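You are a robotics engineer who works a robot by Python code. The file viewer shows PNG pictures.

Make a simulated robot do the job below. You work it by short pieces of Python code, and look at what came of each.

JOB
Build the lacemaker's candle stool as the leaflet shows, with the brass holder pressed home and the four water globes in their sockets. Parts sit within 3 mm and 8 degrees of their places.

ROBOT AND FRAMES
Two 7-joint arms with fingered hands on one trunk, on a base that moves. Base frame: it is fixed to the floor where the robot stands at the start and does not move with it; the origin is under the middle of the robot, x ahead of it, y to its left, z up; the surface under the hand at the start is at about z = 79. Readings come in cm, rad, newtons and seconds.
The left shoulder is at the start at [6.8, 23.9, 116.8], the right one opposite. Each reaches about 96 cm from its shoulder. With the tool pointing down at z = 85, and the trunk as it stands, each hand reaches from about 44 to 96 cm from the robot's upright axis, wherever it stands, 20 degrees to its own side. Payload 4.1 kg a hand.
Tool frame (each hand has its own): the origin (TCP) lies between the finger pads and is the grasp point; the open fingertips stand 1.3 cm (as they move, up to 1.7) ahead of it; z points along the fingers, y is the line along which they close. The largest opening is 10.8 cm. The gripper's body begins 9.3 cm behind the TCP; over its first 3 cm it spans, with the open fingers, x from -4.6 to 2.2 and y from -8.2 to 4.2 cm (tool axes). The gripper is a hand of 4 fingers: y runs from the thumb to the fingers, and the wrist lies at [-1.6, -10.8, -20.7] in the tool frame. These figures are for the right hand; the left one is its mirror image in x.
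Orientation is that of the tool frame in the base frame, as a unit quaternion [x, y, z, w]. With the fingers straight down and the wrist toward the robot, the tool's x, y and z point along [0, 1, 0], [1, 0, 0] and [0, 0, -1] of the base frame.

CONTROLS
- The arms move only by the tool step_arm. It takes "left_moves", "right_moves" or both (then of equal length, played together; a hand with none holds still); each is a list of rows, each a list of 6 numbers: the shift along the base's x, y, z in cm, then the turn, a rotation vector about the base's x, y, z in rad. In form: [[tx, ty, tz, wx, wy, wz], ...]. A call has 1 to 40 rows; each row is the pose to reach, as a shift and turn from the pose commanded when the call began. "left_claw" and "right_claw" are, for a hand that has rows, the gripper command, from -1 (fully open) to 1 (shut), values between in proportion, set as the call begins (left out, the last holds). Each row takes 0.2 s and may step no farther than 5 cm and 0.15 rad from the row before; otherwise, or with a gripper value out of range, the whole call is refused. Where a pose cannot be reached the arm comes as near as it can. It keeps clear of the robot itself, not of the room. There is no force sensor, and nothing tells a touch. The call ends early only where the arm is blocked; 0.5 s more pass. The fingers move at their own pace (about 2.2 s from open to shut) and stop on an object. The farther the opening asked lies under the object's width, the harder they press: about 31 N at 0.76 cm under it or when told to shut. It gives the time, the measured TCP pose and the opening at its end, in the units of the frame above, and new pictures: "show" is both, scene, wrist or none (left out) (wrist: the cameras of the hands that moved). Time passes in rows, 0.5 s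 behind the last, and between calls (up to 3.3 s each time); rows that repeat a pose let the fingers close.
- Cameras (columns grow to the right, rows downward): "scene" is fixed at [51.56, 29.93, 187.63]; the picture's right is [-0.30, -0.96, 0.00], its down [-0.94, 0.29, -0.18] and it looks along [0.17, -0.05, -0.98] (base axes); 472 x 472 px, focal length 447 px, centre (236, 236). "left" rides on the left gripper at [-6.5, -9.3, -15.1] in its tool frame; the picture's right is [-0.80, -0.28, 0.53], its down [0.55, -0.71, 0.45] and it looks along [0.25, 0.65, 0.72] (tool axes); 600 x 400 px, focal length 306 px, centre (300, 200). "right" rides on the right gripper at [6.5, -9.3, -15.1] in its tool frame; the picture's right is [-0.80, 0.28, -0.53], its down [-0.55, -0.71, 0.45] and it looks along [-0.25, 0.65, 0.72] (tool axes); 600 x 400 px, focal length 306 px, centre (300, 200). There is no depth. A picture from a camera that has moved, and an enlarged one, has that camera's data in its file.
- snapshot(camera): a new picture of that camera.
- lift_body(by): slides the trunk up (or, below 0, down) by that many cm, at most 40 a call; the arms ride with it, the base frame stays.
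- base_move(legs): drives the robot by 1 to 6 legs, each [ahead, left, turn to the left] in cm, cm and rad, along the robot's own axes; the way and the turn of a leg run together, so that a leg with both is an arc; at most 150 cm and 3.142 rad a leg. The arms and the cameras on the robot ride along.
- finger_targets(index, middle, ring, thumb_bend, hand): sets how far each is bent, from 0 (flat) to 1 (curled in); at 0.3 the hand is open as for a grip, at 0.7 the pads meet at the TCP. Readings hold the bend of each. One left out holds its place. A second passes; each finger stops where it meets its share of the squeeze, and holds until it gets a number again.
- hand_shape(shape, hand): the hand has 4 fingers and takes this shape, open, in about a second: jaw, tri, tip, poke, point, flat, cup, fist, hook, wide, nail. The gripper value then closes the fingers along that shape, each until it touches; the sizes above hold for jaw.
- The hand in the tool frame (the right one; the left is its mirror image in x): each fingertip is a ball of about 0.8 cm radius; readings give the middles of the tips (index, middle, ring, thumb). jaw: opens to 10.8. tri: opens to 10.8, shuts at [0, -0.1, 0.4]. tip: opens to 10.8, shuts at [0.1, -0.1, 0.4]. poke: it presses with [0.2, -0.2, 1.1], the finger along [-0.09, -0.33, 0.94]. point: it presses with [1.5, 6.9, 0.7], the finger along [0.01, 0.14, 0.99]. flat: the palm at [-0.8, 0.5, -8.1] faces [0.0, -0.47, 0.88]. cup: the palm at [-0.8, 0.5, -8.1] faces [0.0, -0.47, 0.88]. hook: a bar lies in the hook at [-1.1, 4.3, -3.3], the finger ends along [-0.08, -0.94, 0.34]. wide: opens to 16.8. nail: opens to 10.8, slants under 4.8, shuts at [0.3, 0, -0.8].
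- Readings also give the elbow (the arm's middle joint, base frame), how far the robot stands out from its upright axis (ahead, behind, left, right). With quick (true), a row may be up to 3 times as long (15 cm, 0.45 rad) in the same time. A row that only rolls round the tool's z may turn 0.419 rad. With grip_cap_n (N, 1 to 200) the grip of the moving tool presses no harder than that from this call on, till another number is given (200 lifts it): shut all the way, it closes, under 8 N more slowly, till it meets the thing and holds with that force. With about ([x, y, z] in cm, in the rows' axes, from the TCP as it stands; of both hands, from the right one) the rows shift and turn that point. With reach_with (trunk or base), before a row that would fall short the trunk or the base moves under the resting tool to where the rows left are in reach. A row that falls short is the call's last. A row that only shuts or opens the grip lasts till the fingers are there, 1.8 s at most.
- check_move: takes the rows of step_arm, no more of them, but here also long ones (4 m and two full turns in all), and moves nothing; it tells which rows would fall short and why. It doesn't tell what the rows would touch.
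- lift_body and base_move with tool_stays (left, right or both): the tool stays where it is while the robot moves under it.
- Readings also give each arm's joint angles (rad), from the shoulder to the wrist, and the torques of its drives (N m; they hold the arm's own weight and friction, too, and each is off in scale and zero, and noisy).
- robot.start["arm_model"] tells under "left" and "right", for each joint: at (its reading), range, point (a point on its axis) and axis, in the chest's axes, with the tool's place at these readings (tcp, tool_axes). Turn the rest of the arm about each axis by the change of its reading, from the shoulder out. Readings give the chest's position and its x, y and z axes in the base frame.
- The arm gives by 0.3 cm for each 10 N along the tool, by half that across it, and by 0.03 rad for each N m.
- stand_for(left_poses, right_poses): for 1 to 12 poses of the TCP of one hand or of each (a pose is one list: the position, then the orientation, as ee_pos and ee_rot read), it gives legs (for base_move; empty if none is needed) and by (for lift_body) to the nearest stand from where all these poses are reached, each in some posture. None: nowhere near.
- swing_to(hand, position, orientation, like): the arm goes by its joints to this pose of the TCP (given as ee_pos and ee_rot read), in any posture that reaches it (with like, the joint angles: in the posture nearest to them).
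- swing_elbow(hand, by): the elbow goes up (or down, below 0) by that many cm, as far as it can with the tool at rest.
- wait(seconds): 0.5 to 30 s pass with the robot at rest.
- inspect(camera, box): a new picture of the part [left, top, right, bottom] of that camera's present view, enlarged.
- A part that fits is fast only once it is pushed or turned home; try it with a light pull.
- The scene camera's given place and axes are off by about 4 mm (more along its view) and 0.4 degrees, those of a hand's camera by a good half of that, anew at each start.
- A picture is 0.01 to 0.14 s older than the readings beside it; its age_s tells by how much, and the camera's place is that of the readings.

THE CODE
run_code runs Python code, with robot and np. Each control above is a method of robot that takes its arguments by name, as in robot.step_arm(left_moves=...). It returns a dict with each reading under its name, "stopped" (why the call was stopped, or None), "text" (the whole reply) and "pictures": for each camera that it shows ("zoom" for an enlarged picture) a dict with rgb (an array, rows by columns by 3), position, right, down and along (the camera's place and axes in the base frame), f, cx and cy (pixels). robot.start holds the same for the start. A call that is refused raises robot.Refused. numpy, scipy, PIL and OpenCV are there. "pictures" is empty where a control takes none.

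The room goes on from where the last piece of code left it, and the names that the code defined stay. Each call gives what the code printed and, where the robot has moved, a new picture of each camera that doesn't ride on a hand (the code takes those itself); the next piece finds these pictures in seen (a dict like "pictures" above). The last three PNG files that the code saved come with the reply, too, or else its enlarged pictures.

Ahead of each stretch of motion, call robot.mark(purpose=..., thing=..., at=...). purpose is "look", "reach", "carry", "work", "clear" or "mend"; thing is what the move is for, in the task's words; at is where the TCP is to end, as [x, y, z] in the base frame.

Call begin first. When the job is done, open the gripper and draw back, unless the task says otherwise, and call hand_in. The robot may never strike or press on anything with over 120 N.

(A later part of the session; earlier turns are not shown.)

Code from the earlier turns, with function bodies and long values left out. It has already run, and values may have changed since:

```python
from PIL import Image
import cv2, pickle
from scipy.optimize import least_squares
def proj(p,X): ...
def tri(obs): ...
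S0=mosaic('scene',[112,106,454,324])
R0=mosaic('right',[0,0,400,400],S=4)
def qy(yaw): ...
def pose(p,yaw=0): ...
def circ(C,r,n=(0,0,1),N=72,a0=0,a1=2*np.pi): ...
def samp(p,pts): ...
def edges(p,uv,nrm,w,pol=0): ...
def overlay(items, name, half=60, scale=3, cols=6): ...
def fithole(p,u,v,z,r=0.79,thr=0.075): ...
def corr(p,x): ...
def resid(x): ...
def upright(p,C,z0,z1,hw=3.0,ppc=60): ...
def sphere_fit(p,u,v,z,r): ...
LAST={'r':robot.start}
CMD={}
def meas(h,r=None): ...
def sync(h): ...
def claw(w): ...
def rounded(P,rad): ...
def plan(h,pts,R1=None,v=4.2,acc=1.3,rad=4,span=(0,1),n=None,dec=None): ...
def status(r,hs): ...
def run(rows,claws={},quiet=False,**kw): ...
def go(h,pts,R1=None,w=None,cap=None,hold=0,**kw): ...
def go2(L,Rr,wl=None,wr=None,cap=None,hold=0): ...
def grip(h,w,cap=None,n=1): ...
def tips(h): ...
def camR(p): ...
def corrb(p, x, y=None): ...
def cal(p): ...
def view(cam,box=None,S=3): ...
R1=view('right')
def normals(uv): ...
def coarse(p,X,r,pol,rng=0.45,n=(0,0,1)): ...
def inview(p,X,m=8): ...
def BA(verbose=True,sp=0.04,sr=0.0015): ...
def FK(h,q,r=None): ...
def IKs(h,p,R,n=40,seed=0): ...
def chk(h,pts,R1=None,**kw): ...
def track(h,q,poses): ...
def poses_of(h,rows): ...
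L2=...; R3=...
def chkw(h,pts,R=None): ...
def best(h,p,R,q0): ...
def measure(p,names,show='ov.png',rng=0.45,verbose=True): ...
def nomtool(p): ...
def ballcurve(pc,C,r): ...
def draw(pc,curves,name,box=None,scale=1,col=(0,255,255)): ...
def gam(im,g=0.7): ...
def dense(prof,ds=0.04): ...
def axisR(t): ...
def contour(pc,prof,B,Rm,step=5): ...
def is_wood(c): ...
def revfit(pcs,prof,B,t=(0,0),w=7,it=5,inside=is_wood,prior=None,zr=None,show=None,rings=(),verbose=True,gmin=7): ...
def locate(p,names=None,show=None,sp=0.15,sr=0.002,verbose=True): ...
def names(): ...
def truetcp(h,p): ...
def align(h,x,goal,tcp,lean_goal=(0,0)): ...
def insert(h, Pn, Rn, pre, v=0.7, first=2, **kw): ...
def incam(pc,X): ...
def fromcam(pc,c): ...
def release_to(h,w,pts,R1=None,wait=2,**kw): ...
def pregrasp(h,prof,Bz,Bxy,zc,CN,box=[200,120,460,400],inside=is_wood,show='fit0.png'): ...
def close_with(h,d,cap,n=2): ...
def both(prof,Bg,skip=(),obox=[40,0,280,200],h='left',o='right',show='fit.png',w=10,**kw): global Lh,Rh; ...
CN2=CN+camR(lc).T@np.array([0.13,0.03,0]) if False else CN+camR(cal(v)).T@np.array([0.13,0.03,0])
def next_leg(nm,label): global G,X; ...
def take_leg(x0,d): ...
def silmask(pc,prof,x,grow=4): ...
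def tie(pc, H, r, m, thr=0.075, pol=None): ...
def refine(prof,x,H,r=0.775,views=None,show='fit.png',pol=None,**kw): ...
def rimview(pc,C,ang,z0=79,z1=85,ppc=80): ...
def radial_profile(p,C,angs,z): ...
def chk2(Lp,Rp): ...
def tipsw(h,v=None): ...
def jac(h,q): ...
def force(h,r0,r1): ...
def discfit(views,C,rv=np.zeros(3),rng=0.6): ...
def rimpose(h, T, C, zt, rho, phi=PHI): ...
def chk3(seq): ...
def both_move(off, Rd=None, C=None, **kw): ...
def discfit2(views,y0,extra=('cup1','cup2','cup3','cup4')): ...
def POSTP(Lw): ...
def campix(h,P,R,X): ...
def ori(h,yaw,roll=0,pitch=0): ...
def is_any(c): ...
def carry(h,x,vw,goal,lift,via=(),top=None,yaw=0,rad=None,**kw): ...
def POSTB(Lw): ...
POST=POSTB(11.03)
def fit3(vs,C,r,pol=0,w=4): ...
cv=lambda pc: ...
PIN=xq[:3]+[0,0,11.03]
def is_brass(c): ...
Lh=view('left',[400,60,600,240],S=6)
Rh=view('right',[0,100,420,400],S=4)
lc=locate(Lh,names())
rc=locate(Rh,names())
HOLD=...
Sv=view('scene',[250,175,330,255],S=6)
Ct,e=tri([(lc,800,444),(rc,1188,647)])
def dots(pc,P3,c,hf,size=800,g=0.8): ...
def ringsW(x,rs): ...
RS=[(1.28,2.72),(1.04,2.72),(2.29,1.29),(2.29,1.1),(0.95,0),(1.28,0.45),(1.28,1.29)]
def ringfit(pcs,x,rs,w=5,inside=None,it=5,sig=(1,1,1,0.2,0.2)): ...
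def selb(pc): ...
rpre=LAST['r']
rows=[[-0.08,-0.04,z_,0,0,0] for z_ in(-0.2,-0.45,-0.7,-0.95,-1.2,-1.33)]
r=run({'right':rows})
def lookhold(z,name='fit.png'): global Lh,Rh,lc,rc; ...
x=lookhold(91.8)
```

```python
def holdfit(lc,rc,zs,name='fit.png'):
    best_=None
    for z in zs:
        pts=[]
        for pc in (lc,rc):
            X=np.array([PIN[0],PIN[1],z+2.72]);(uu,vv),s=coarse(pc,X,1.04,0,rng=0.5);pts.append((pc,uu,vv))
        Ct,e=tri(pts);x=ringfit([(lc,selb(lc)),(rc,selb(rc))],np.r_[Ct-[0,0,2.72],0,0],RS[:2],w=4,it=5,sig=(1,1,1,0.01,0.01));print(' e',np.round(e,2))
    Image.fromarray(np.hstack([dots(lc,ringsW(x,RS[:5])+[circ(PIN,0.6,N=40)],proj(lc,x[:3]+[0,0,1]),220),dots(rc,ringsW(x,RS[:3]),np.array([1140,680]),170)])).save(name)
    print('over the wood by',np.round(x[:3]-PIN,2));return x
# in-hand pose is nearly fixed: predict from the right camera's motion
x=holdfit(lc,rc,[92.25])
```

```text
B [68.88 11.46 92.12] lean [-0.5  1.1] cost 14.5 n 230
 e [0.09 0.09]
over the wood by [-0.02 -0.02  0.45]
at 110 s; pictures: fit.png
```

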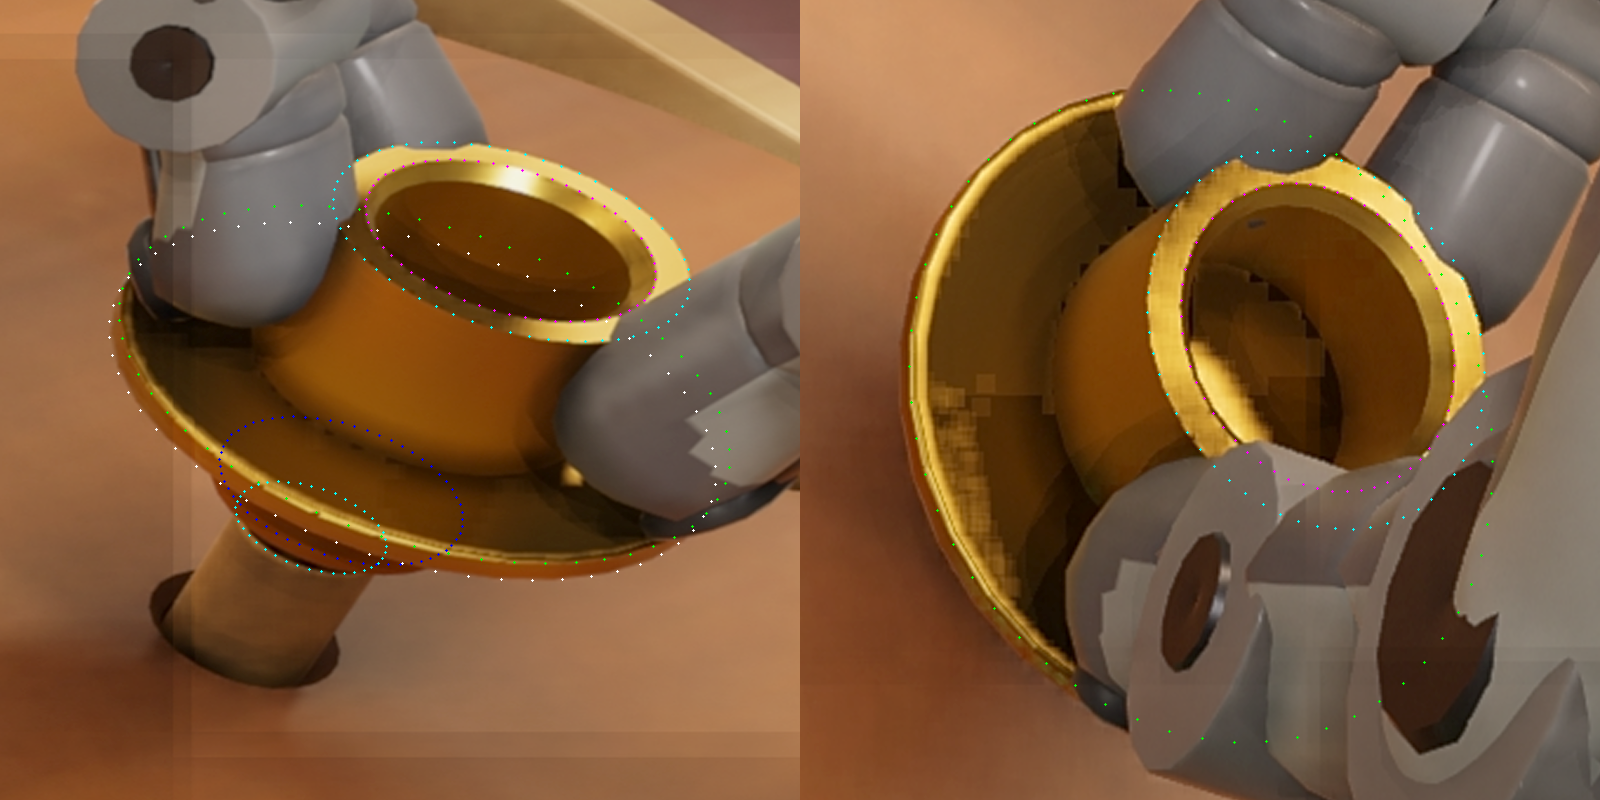

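```python
robot.mark(purpose='work',thing='press the brass holder home',at=[float(PIN[0]),float(PIN[1]),94.3])
r=run({'right':[[0,0,z_,0,0,0] for z_ in(-0.25,-0.5,-0.75,-1.0,-1.2)]});print(tips('right').tolist(),'F',force('right',rpre,r))
def lookhold(z,name='fit.png'):
    global Lh,Rh,lc,rc
    Lh=view('left',[400,60,600,240],S=6);Rh=view('right',[0,100,420,400],S=4);lc=locate(Lh,names(),verbose=False);rc=locate(Rh,names(),verbose=False)
    return holdfit(lc,rc,[z],name)
x=lookhold(91.85)
```

```text
t=112.0 right pos [68.88 11.59 94.41] err [0.   0.11 1.25] rot err [ 0.007 -0.004  0.   ] gap 1.65 elbow [ 56. -23. 118.] stopped None
[[0.88, 1.24, 0.38], [-0.92, 1.46, 0.32], [-2.75, -0.39, -7.11], [-0.07, -1.86, 0.32]] F [  0.814   0.272 -25.897]
B [68.91 11.51 91.76] lean [-0.5  1.7] cost 15.5 n 226
 e [0.08 0.08]
over the wood by [0.01 0.03 0.09]
at 112 s; pictures: scene, fit.png
```

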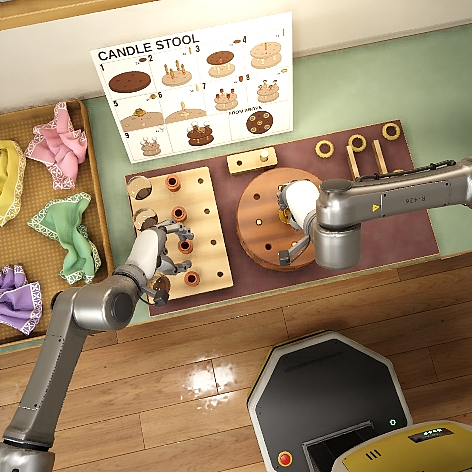

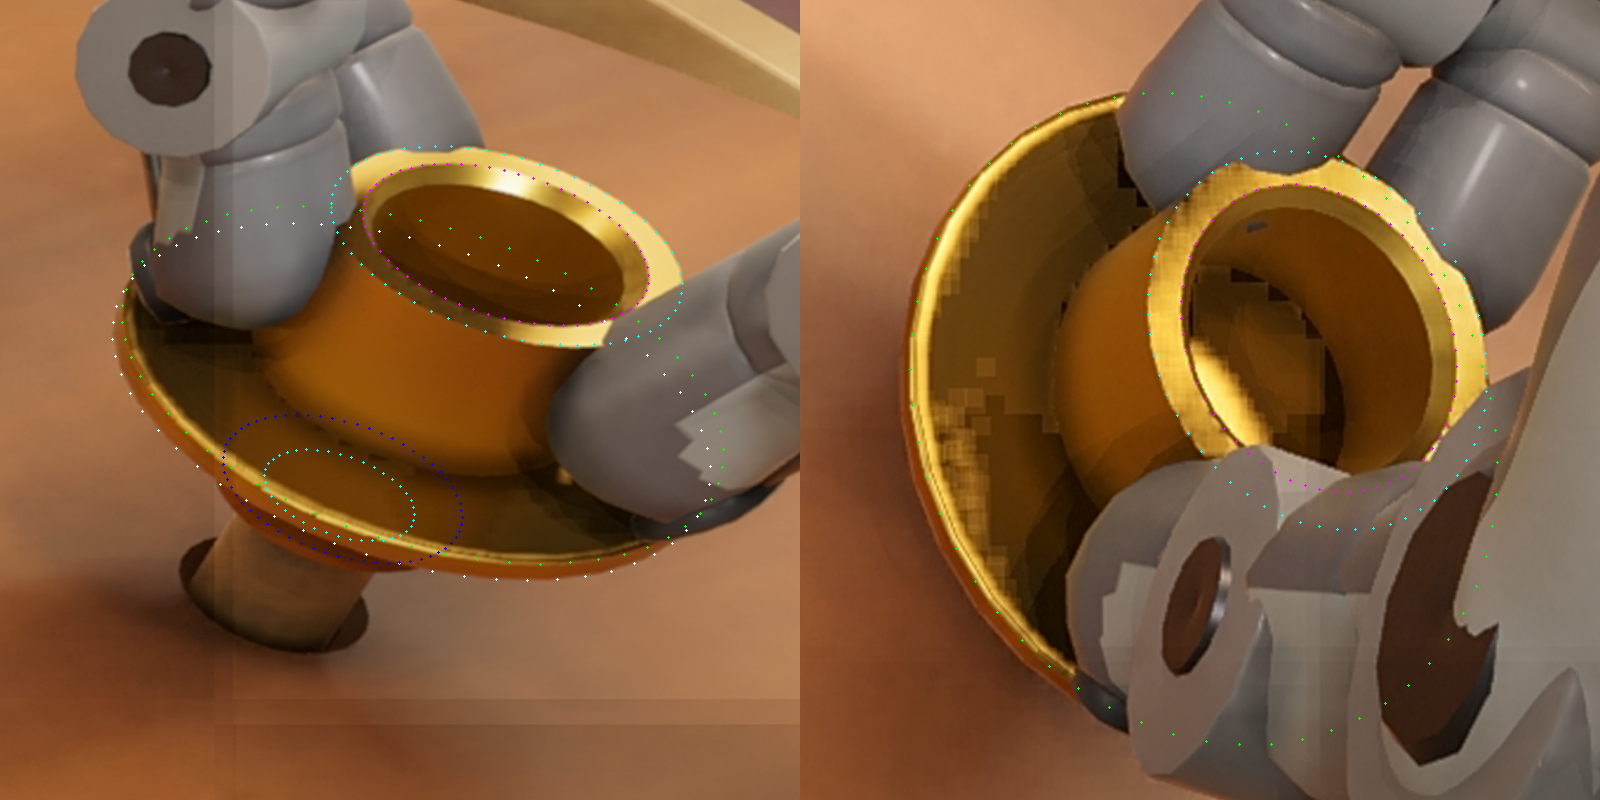

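```python
r=run({'right':[[0,0,z_,0,0,0] for z_ in(-0.25,-0.5,-0.65)]});print(tips('right').tolist(),'F',force('right',rpre,r))
x=lookhold(91.72)
```

```text
t=113.1 right pos [68.87 11.63 94.38] err [-0.01  0.15  1.87] rot err [ 0.01  -0.007  0.   ] gap 1.77 elbow [ 56. -23. 118.] stopped None
[[0.88, 1.24, 0.38], [-1.03, 1.34, 0.32], [-2.75, -0.39, -7.11], [0.01, -1.69, 0.24]] F [  2.085   2.543 -40.418]
B [68.94 11.56 91.77] lean [-1.2  1.8] cost 22.1 n 234
 e [0.03 0.03]
over the wood by [0.03 0.08 0.1 ]
at 113 s; pictures: scene, fit.png
```

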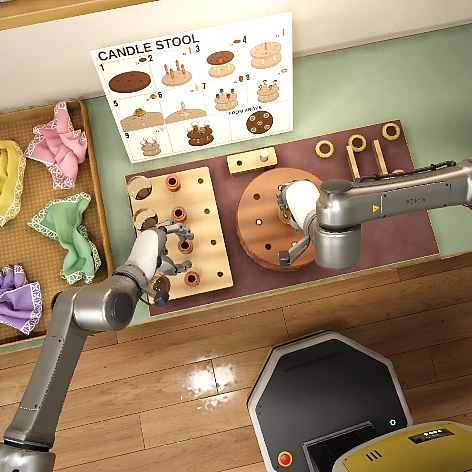

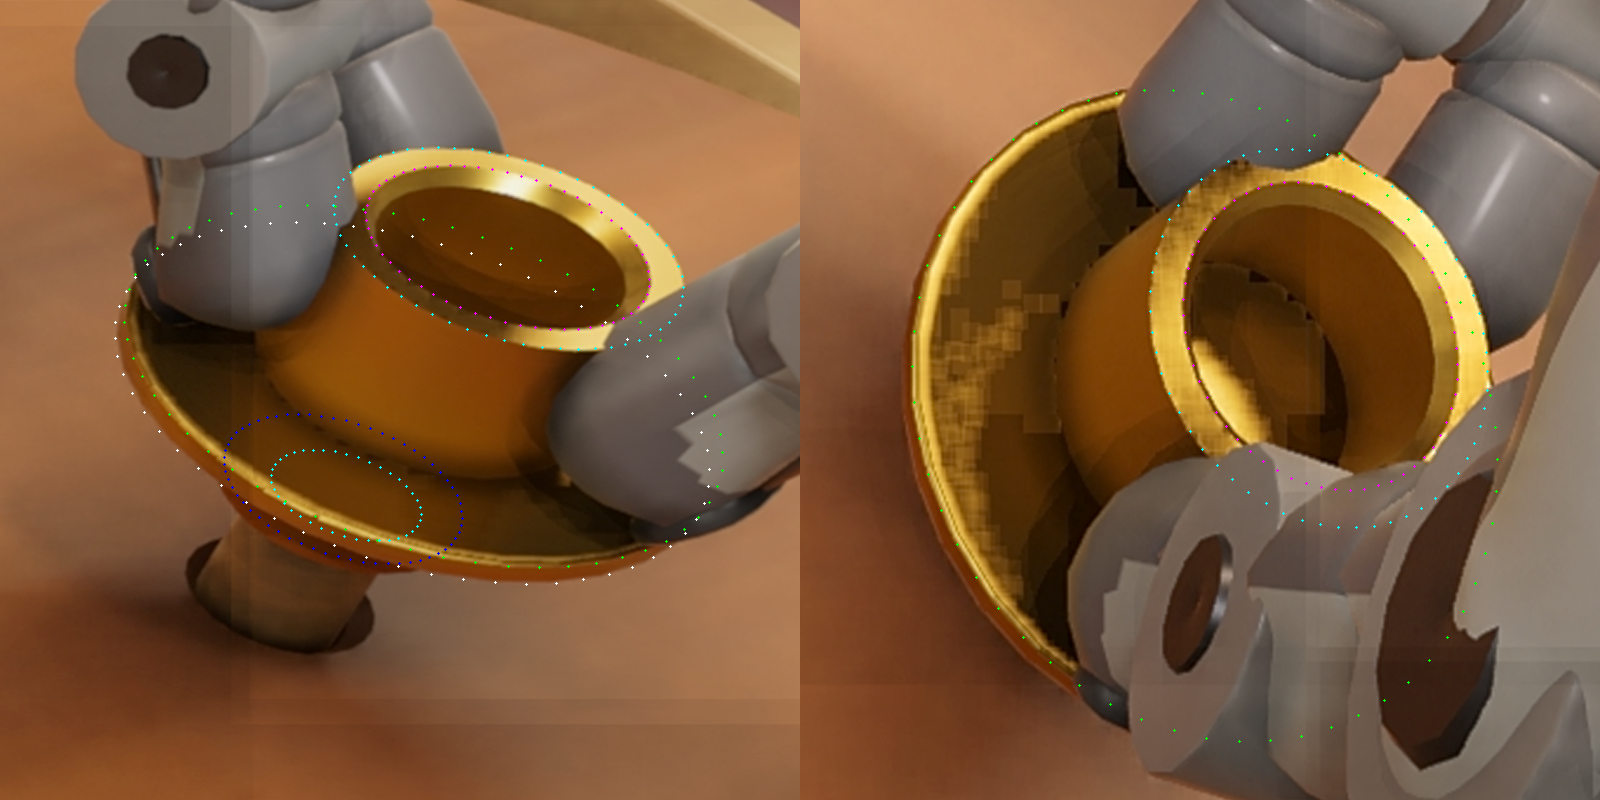

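```python
robot.mark(purpose='work',thing='light pull on the brass holder',at=[float(PIN[0]),float(PIN[1]),95.1])
r=run({'right':[[0,0,z_,0,0,0] for z_ in(0.6,1.3,1.85,2.25,2.6)]});print(tips('right').tolist(),'F',force('right',rpre,r))
x=lookhold(92.45)
```

```text
t=114.6 right pos [68.69 11.54 95.14] err [-0.19  0.06  0.03] rot err [0.002 0.002 0.   ] gap 1.55 elbow [ 56. -24. 118.] stopped None
[[0.92, 1.37, 0.41], [-1.04, 1.48, 0.33], [-2.75, -0.39, -7.11], [0.05, -1.67, 0.31]] F [ 1.145  1.412 -1.111]
B [68.93 11.45 92.53] lean [-0.1 -0.2] cost 11.5 n 240
 e [0.1 0.1]
over the wood by [ 0.03 -0.03  0.86]
at 115 s; pictures: scene, fit.png
```

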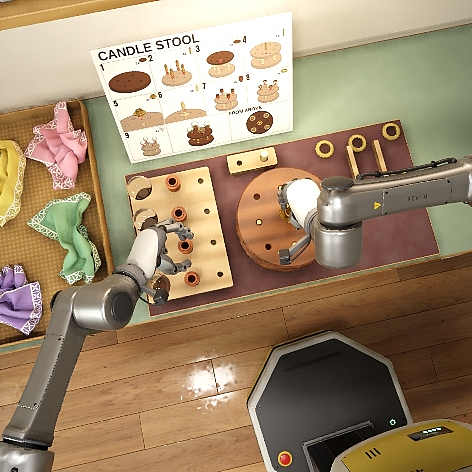

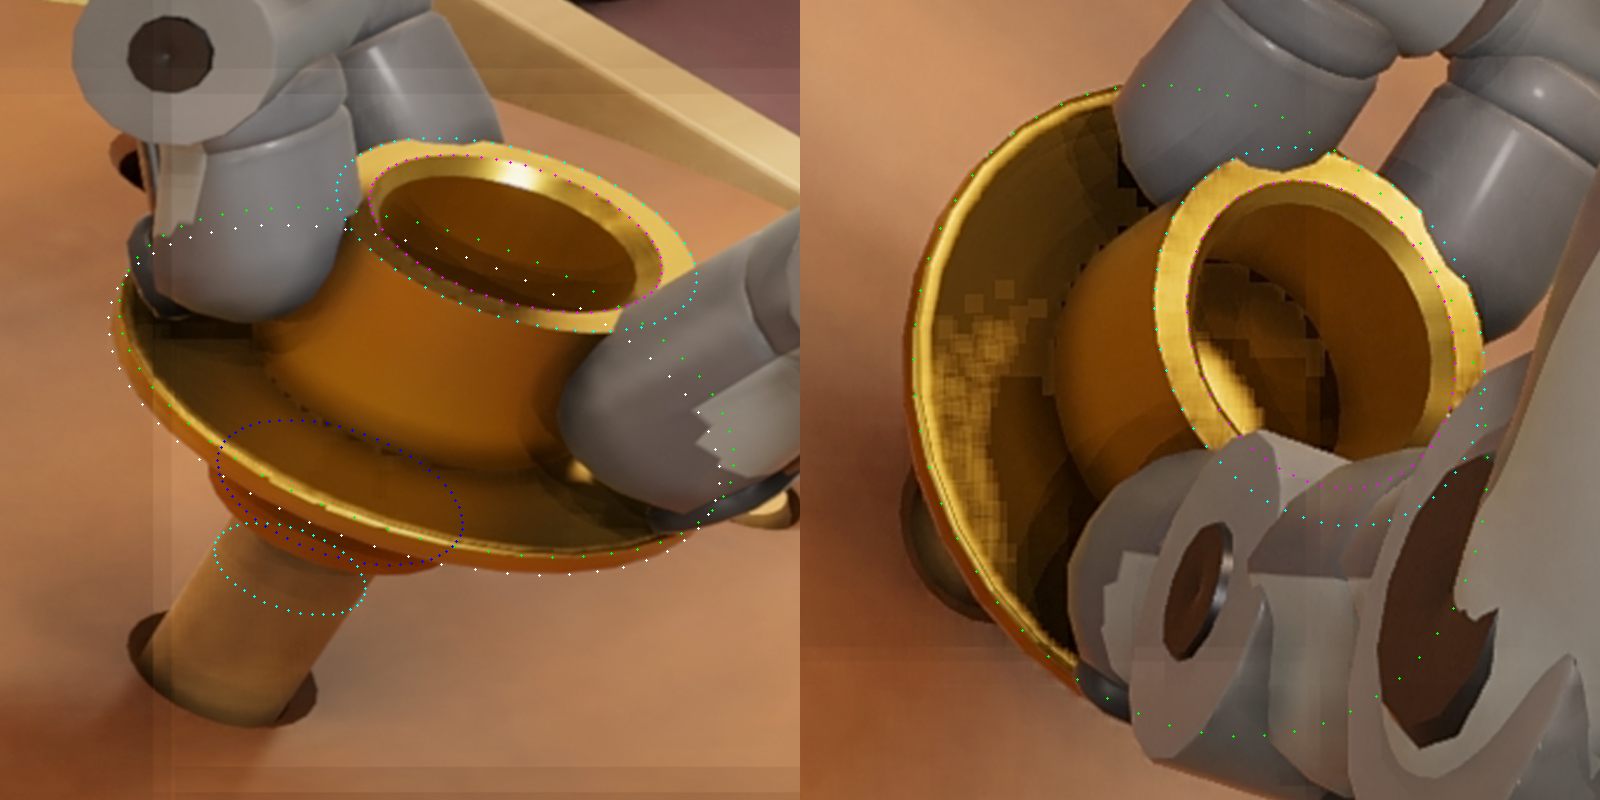

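```python
robot.mark(purpose='carry',thing='brass holder and post back to their seat',at=[float(PIN[0]),float(PIN[1]),94.35])
r=run({'right':[[0,0,z_,0,0,0] for z_ in(-0.3,-0.6,-0.82)]});print('F',force('right',rpre,r))
x=lookhold(91.75);HTOP=x[:3]+[0,0,2.72]
def CANDP(L): return [(0.82,-L),(0.9,-L+0.08),(0.9,0),(0.08,0.27)]
def is_wax(c): return (c[...,1]>c[...,0]*0.72)&(c[...,1]>c[...,2]*1.12)&(c[...,0]>50)
Xc,e=tri([(cal(S0),916,286),(cal(R0),1001,453),(cal(L2),1230,76)]);print(Xc,e)
xc,_=revfit([cal(S0),cal(R0),cal(R1),cal(R3),cal(L2)],CANDP(2.6),Xc,zr=(-2.3,1),inside=None,w=4,rings=[(0.89,0)],show='fit1.png',prior=[1,1,1,0.005,0.005])
CP=xc[:3].copy()
RC=ori('left',0,0,12);print(RC.apply([0,0,1]))
G=CP+[-0.05,-0.1,-0.55]
print(chk3({'left':[(np.array([75,25,99]),RC),(G+[0.8,0,11],RC),(G,RC),(G+[0.5,0,16],RC),(np.array([68.9,11.5,100]),RC),(np.array([68.9,11.5,96.5]),RC)]}))
```

```text
t=115.7 right pos [68.87 11.55 94.51] err [-0.01  0.07  0.22] rot err [0.003 0.003 0.   ] gap 1.55 elbow [ 56. -23. 117.] stopped None
F [ 0.924 -0.086 -2.233]
B [69.09 11.42 91.86] lean [-0.1 -0.1] cost 32.4 n 153
 e [0.08 0.08]
over the wood by [ 0.18 -0.06  0.19]
[86.133 10.935 85.082] [0.012510935894728419, 0.03526650047259013, 0.03580307515025171]
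B [86.11 10.93 85.25] lean deg [-0.3  0. ] n 356 med res 0.25 sd [0.01 0.   0.01 0.24 0.2 ]
[-0.208  0.    -0.978]
left hand would fall short: row 5, 6 (row 5: the arm would meet the other arm; short by 5.8 cm and 0.0 rad; the last pose is in reach with the trunk moved by -25.0 cm; with reach_with the robot looks for a place from which the rows are in reach)
at 116 s; pictures: scene, fit.png
```

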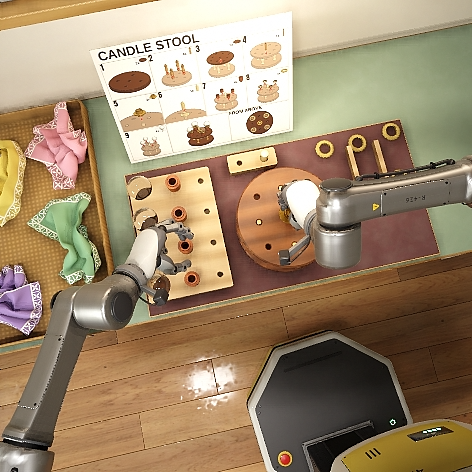

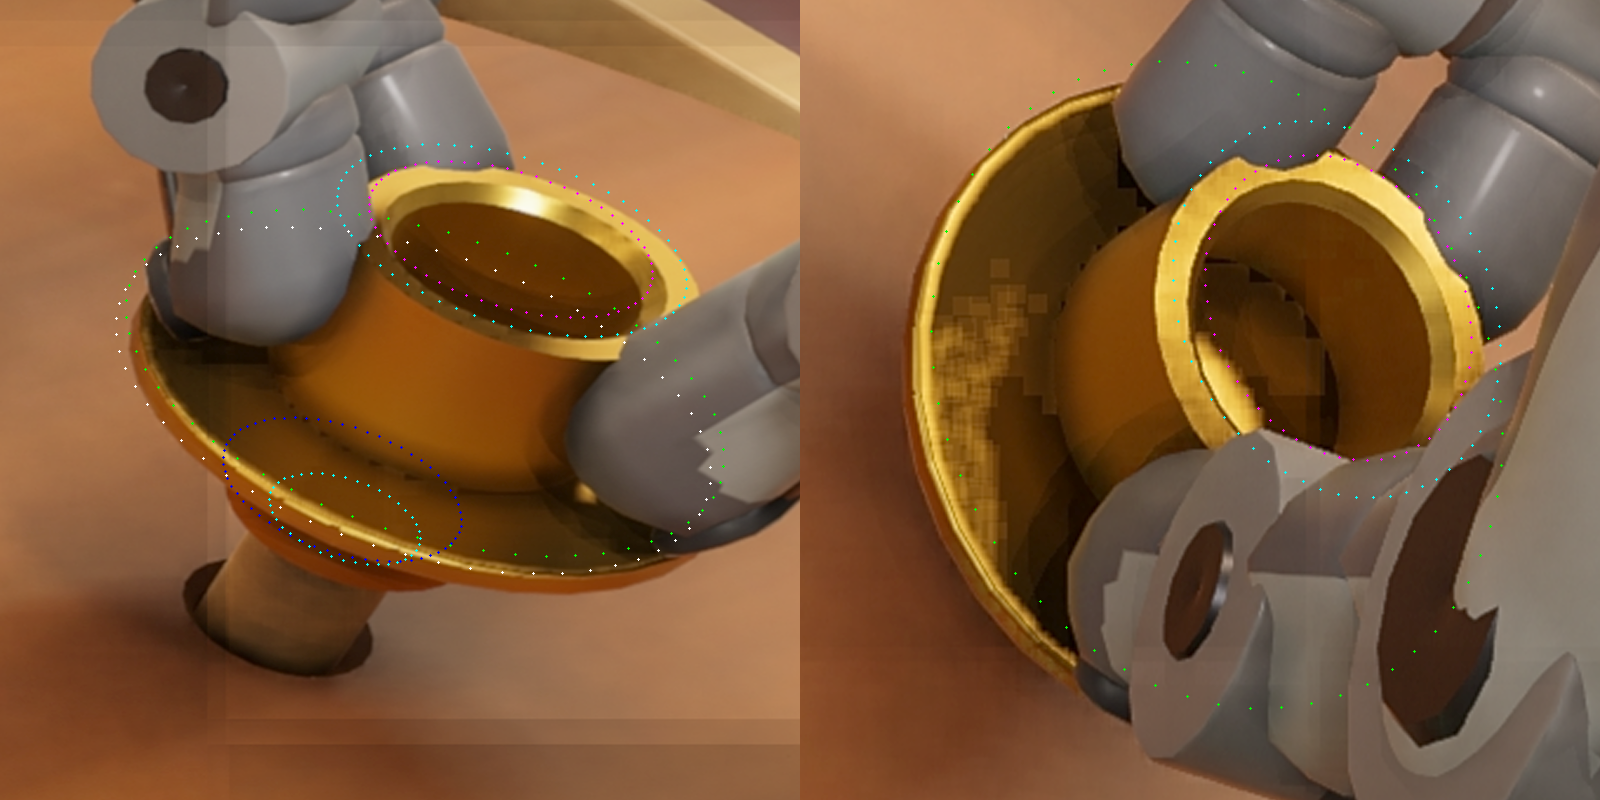

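```python
CP[2]=85.17;G=CP+[-0.05,-0.1,-0.6]
OR_=np.array([68,-14,99.0]);ROR=ori('right',20,35)
p=CMD['right'][0]
b=[[0.]*6]*2+plan('right',[p+[0,0,4.5],OR_],ROR,rad=2.5,span=(0.3,1),acc=1.0)
a=[[0.]*6]*3+plan('left',[[80,24,99],G+[1.0,0,10],G+[0.25,0,2.0]],RC,rad=[8,5],span=(0,0.7),dec=0.7)
n=max(len(a),len(b));b+=[b[-1]]*(n-len(b));a+=[a[-1]]*(n-len(a))
t=robot.check_move(left_moves=a,right_moves=b)['text'].split('\n')[0];print(t,n)
assert 'every row' in t
robot.mark(purpose='reach',thing='candle',at=list(map(float,G)))
r=run({'left':a,'right':b},{'right':claw(4.8)});print(tips('left').tolist())
Rh=view('right',[20,40,320,300],S=5);rc=locate(Rh,names());Lh=view('left');Sv=view('scene',[250,175,330,255],S=6);sc=cal(Sv)
Image.fromarray(gam(Lh['rgb'],0.8)).save('Lh.png');Image.fromarray(gam(Rh['rgb'],0.8)).save('Rh.png')
```

```text
every row is in reach 17
t=121.3 left pos [86.41 10.82 86.63] err [ 0.1  -0.01  0.06] rot err [ 0.001  0.002 -0.   ] gap 4.06 elbow [ 56.  35. 117.] stopped None
t=121.3 right pos [ 67.89 -13.99  98.96] err [-0.11  0.01 -0.04] rot err [ 0.    -0.    -0.003] gap 4.88 elbow [ 35. -50. 114.] stopped None
[[-1.04, 2.82, 0.39], [0.99, 2.79, 0.38], [2.63, -0.79, -6.03], [0.24, -2.87, 0.25]]
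right cup2(-0.19,0.11) cup3(-0.18,0.14) cup4(-0.17,0.16) tFL(-0.14,0.15) tFR(-0.11,0.13) tNR(-0.12,0.11) tNL(-0.16,0.09) Pfar(-0.14,0.15) Pright(-0.14,0.13) Pnear(-0.17,0.11) | rejected ['Pleft']
  jit [ 0.11 -0.1  -0.04  0.04  0.05 -0.11] rms px 0.37
at 121 s; pictures: scene, Lh.png, Rh.png
```

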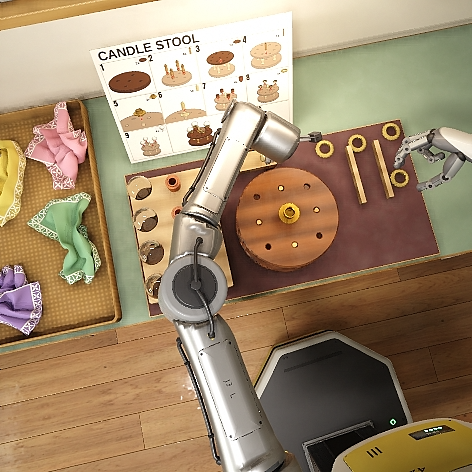

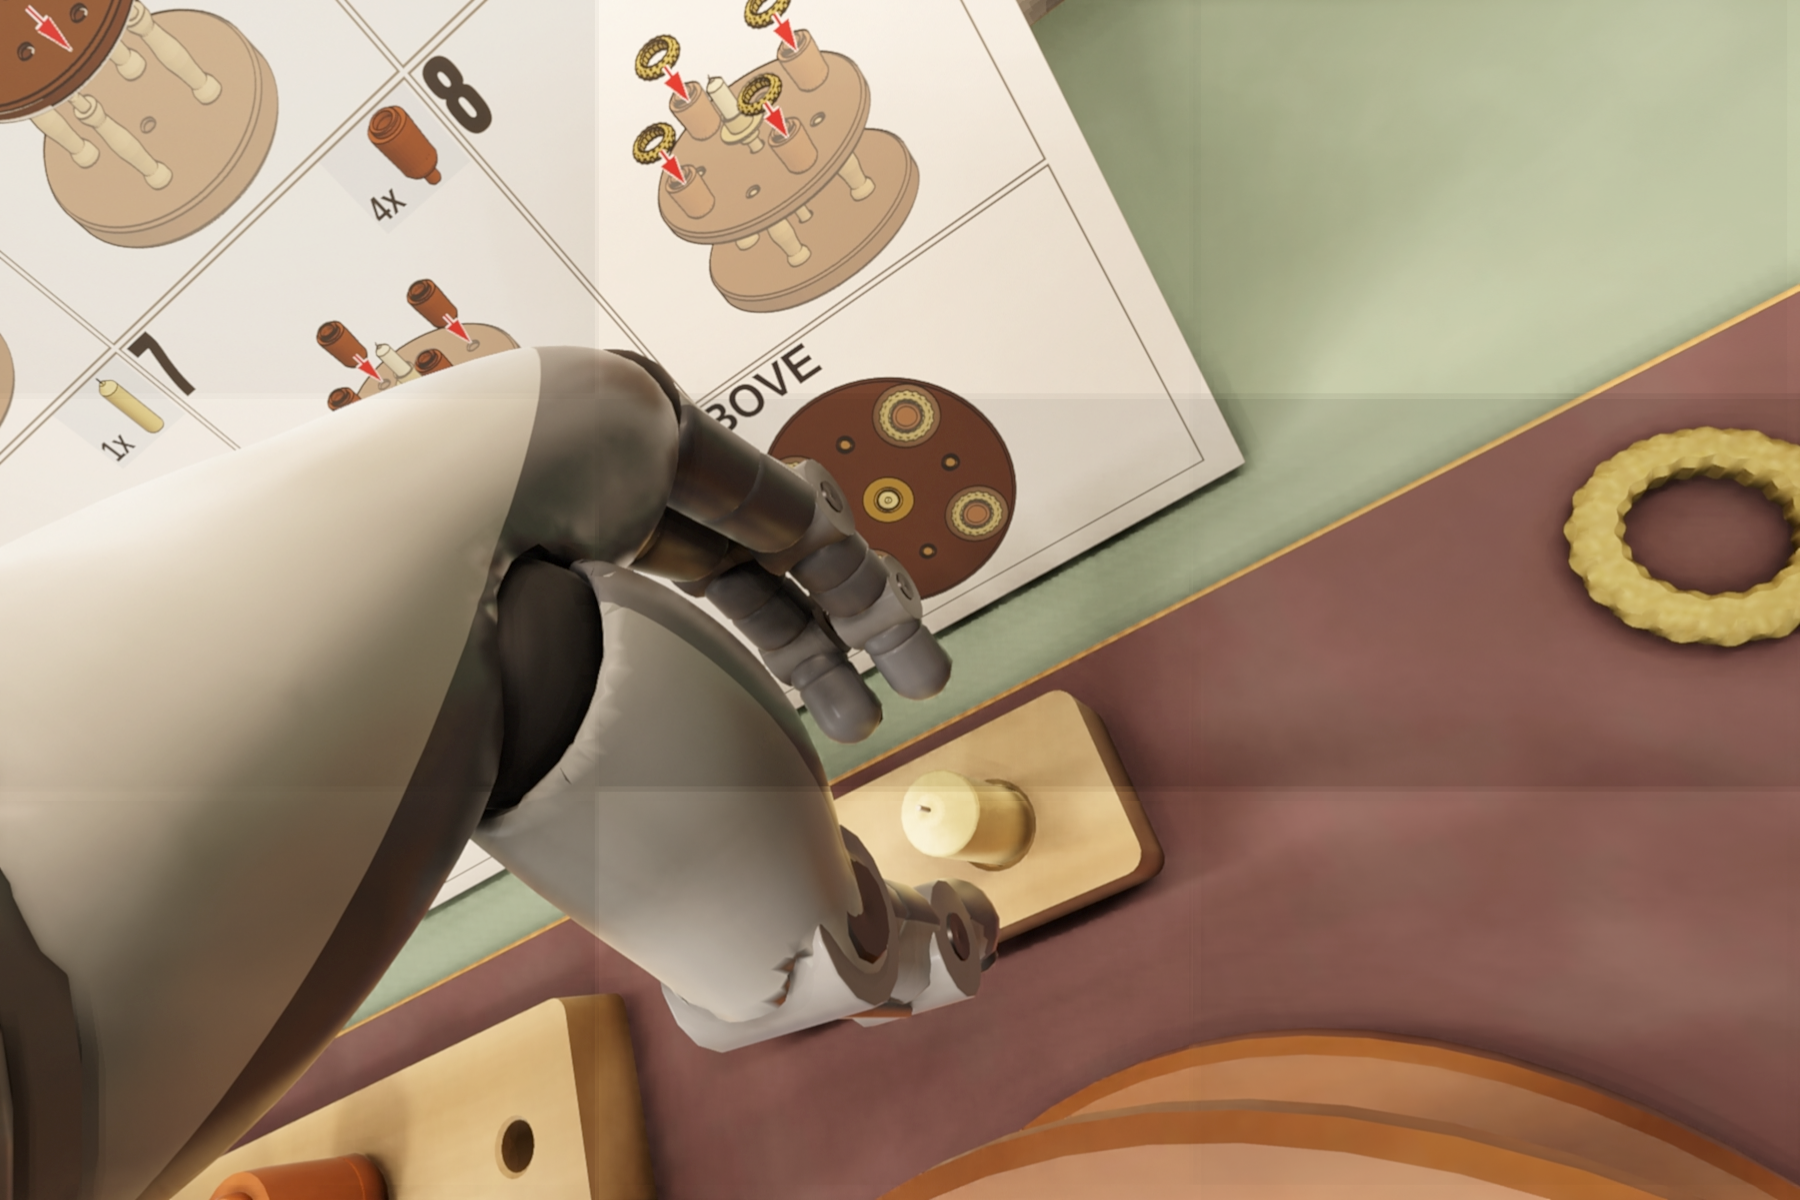

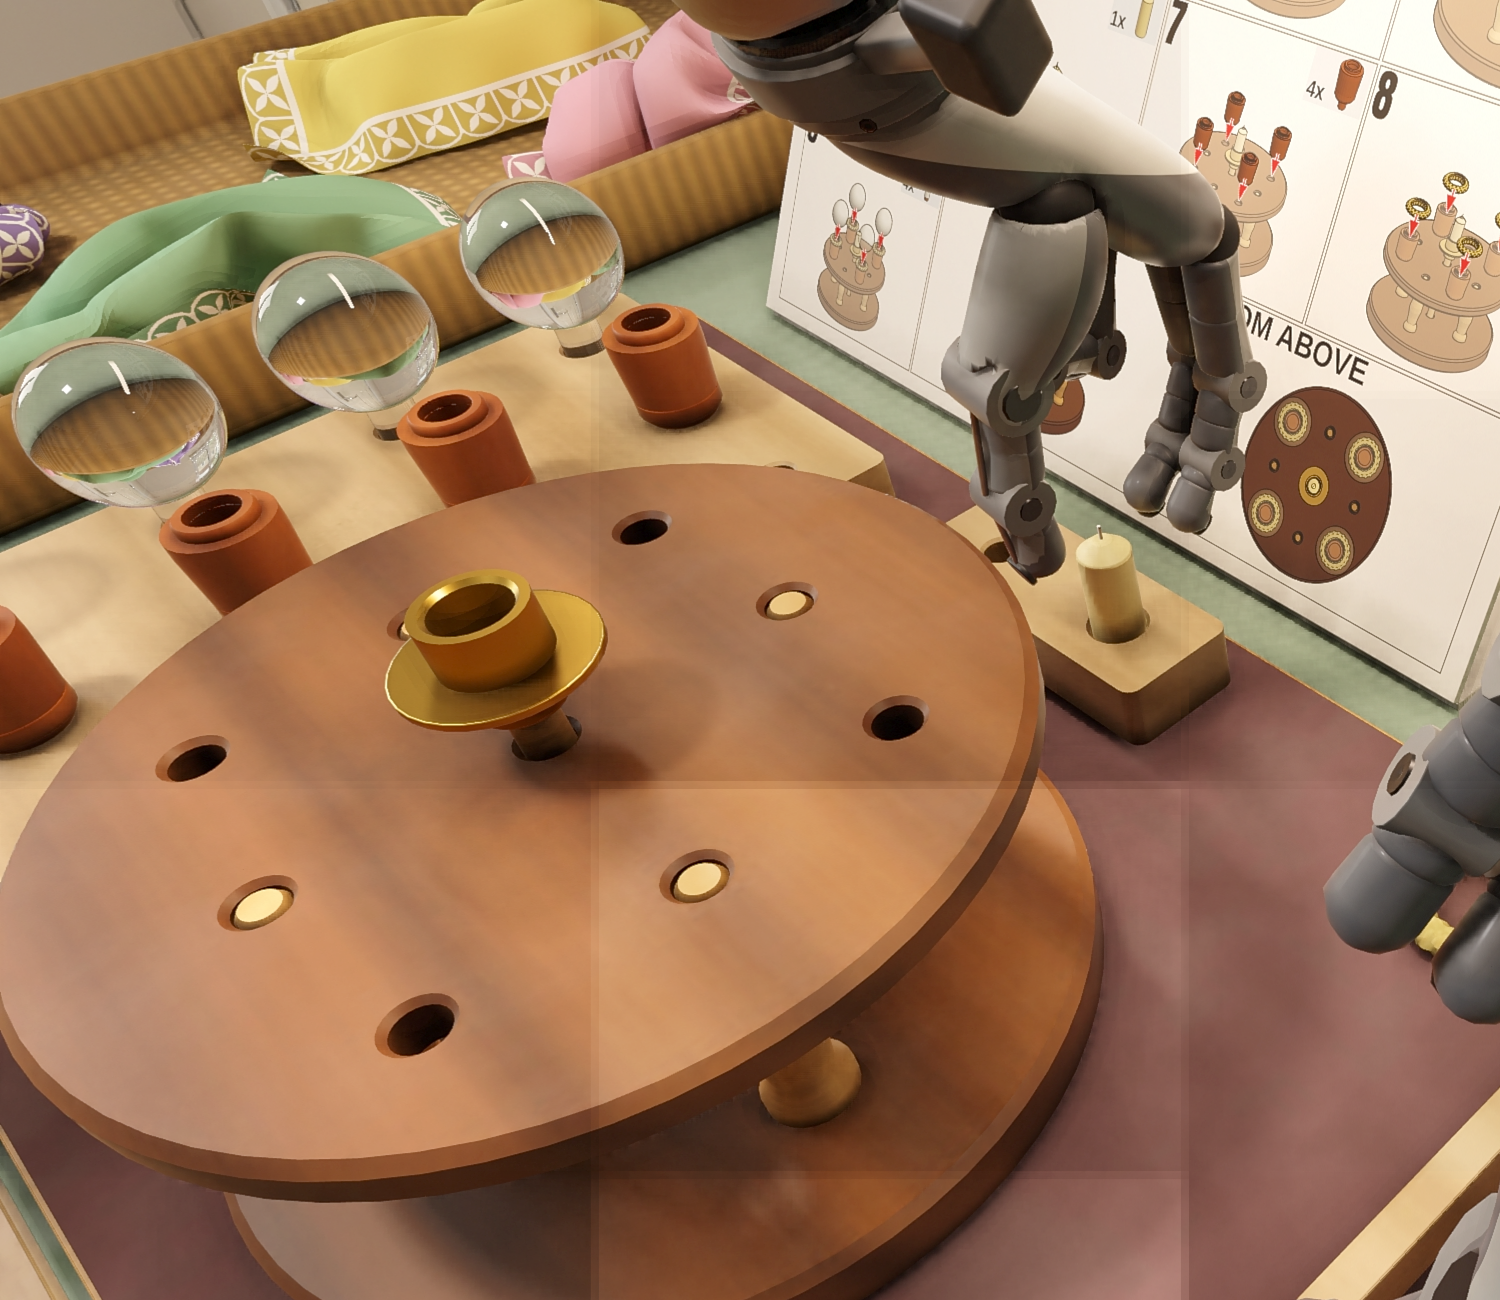

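```python
xh=ringfit([(rc,selb(rc)),(sc,selb(sc))],np.r_[PIN[0],PIN[1],91.76,0,0],RS[:2],w=5,sig=(1,1,1,0.01,0.01));HT=xh[:3]+[0,0,2.72];print('holder top',HT)
Lh['jit']=np.zeros(6);lc=cal(Lh)
x0,_=revfit([lc,rc],CANDP(2.8),CP,zr=(-2.3,1),inside=None,w=7,rings=[(0.89,0)],show='fit0.png',prior=[1,1,0.1,0.003,0.003])
x0l,_=revfit([lc],CANDP(2.8),x0[:3],zr=(-2.3,1),inside=None,w=5,rings=[(0.89,0)],prior=[1,1,0.02,0.003,0.003])
d=x0l[:3]+[0,0,-0.65]-fromcam(lc,CN2)-[0.03,0,0];print('move',d)
Image.fromarray(np.hstack([dots(rc,ringsW(xh,RS[:5]),proj(rc,xh[:3]+[0,0,1]),180,600),dots(sc,ringsW(xh,RS[:3]),proj(sc,xh[:3]+[0,0,2]),90,600)])).save('fit.png')
```

```text
B [68.91 11.52 91.77] lean [ 0. -0.] cost 8.6 n 249
holder top [68.909 11.516 94.494]
B [86.01 10.85 85.35] lean deg [ 0.  -0.1] n 162 med res 0.29 sd [0.01 0.01 0.01 0.15 0.16]
B [86.   10.86 85.35] lean deg [ 0. -0.] n 85 med res 0.47 sd [0.01 0.01 0.02 0.16 0.16]
move [-0.444 -0.198 -1.797]
at 121 s; pictures: fit0.png, fit.png
```

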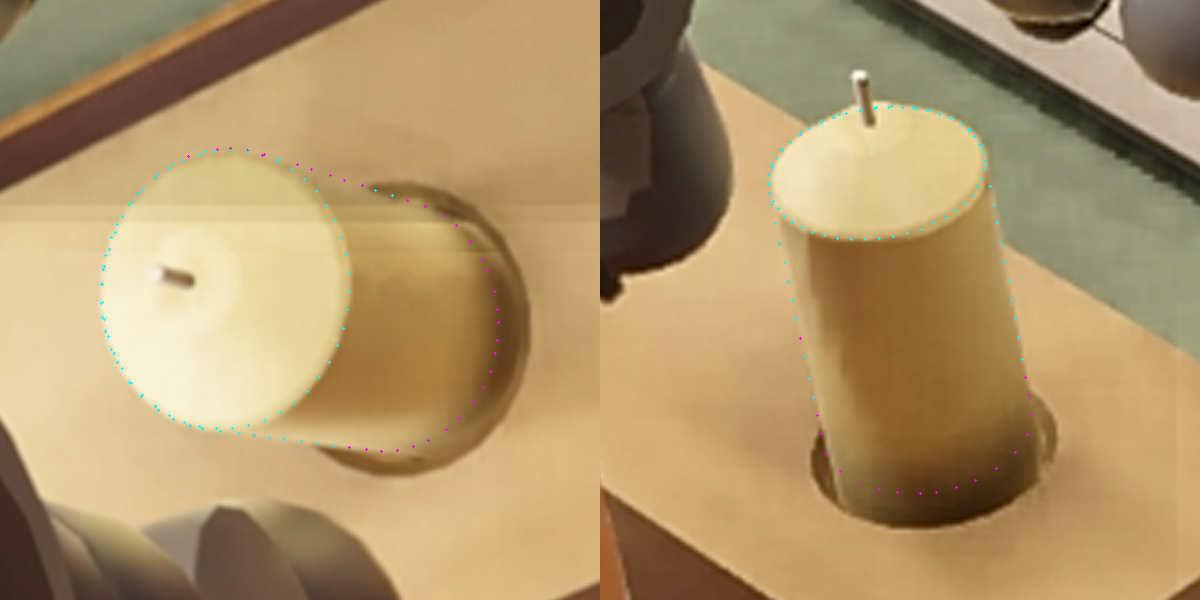

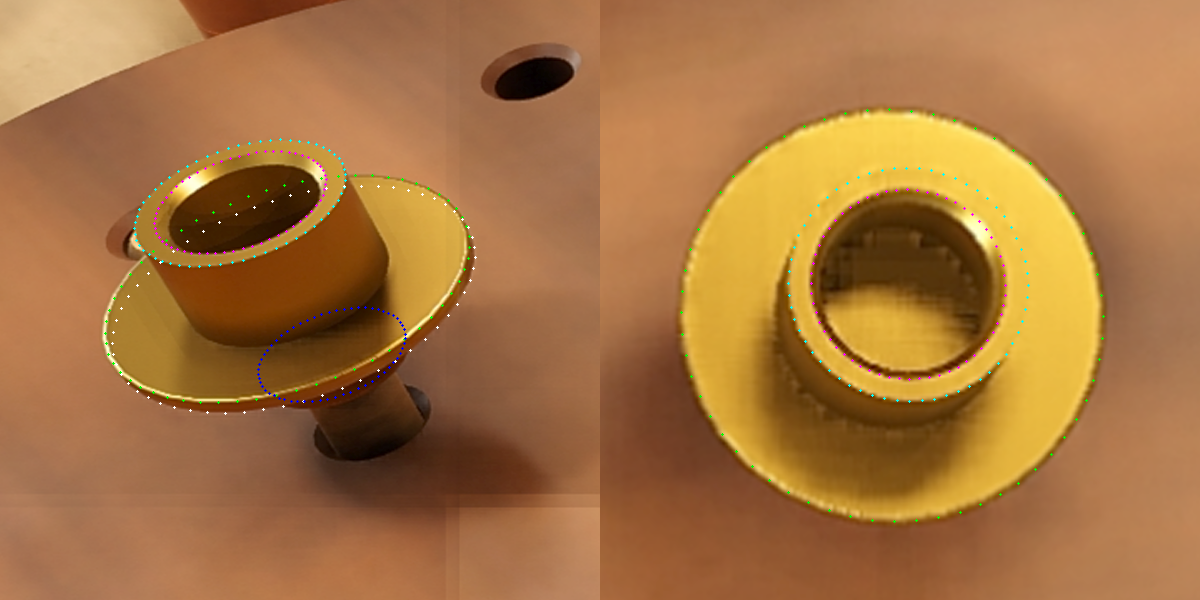

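```python
go('left',[CMD['left'][0]+d+[0.02,0.03,0]],v=0.9,acc=0.5)
r=grip('left',0,cap=8);print(tips('left').tolist())
Lh=view('left',[220,180,400,340],S=5);Rh=view('right',[160,80,320,200],S=6);Rh['jit']=rc['jit'] if 'jit' in rc else None;Rh['piv']=rc['piv']
lc=cal(Lh);rc=cal(Rh)
x1,_=revfit([lc,rc],CANDP(2.8),x0[:3],zr=(-2.3,1),inside=is_wax,w=8,rings=[(0.89,0)],show='fit1.png',prior=[1,1,0.1,0.1,0.1])
```

```text
t=122.6 left pos [85.77 10.55 84.72] err [-0.12 -0.11 -0.05] rot err [ 0.003  0.    -0.   ] gap 4.04 elbow [ 57.  35. 116.] stopped None
t=124.3 left pos [85.91 10.63 84.67] err [ 0.02 -0.03 -0.1 ] rot err [ 0.003  0.    -0.   ] gap 0.97 elbow [ 57.  35. 116.] stopped None
[[-0.92, 0.83, 0.53], [1.06, 1.39, 0.53], [2.63, -0.79, -6.03], [0.07, -1.63, 0.35]]
B [85.93 10.93 85.27] lean deg [-2.4 -2.1] n 104 med res 0.33 sd [0.01 0.01 0.01 0.46 0.42]
at 124 s; pictures: scene, fit1.png
```

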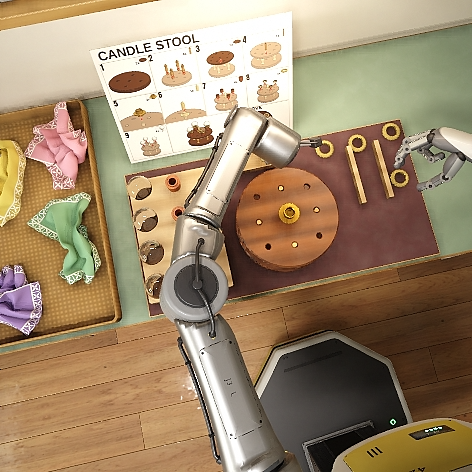

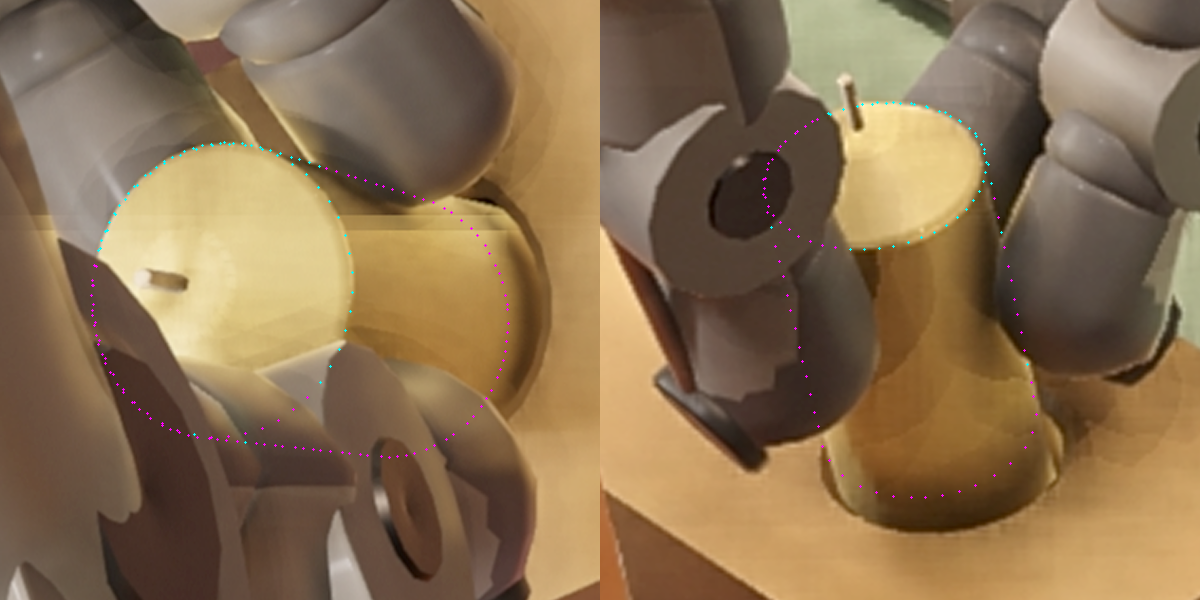

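```python
x1[3:]=np.radians([-2.2,0.3]);Lh['jit']=np.zeros(6)
robot.mark(purpose='carry',thing='candle into the holder',at=[float(HT[0]),float(HT[1]),97.0])
Pn,Rn=align('left',x1,HT+[0,0,5.8],truetcp('left',Lh));p=CMD['left'][0]
pts=[p+[0,0,2.5],p+[0.3,0,16.5],[Pn[0],Pn[1],101.2],Pn];kw=dict(rad=[1,6,1.3],span=(0.3,0.9),acc=0.8,v=3.8)
t=chk('left',pts,Rn,**kw);print(t);assert 'every row' in t
go('left',pts,Rn,**kw);print(tips('left').tolist())
Lh=view('left');Rh=view('right',[20,40,260,240],S=6);lc=locate(Lh,names());rc=locate(Rh,names())
Image.fromarray(gam(Lh['rgb'][500:1200,700:1400],0.8)).save('Lh.png');Image.fromarray(gam(Rh['rgb'],0.8)).save('Rh.png')
```

```text
every row is in reach
t=127.6 left pos [68.77 11.19 99.84] err [-0.07 -0.06  0.05] rot err [0.001 0.002 0.001] gap 0.63 elbow [ 53.  44. 129.] stopped None
[[-0.9, 0.61, 0.37], [1.02, 1.08, 0.42], [2.72, -0.49, -7.09], [-0.03, -1.3, 0.27]]
left cup2(-0.08,0.10) cup3(-0.08,0.09) tFR(-0.08,0.05) tNR(-0.07,0.06) tNL(-0.08,0.05) Pfar(-0.08,0.07) Pright(-0.09,0.07) Pnear(-0.10,0.08) | rejected ['cup4', 'tFL', 'Pleft']
  jit [ 0.08 -0.05  0.   -0.05  0.   -0.01] rms px 0.37
right cup2(-0.18,0.12) cup4(-0.16,0.18) tFL(-0.13,0.16) tFR(-0.10,0.14) tNL(-0.15,0.09) Pfar(-0.13,0.16) Pright(-0.13,0.13) Pnear(-0.16,0.12) | rejected ['cup3', 'Pleft']
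  jit [ 0.13 -0.08 -0.08  0.07  0.07 -0.09] rms px 0.38
at 128 s; pictures: scene, Lh.png, Rh.png
```

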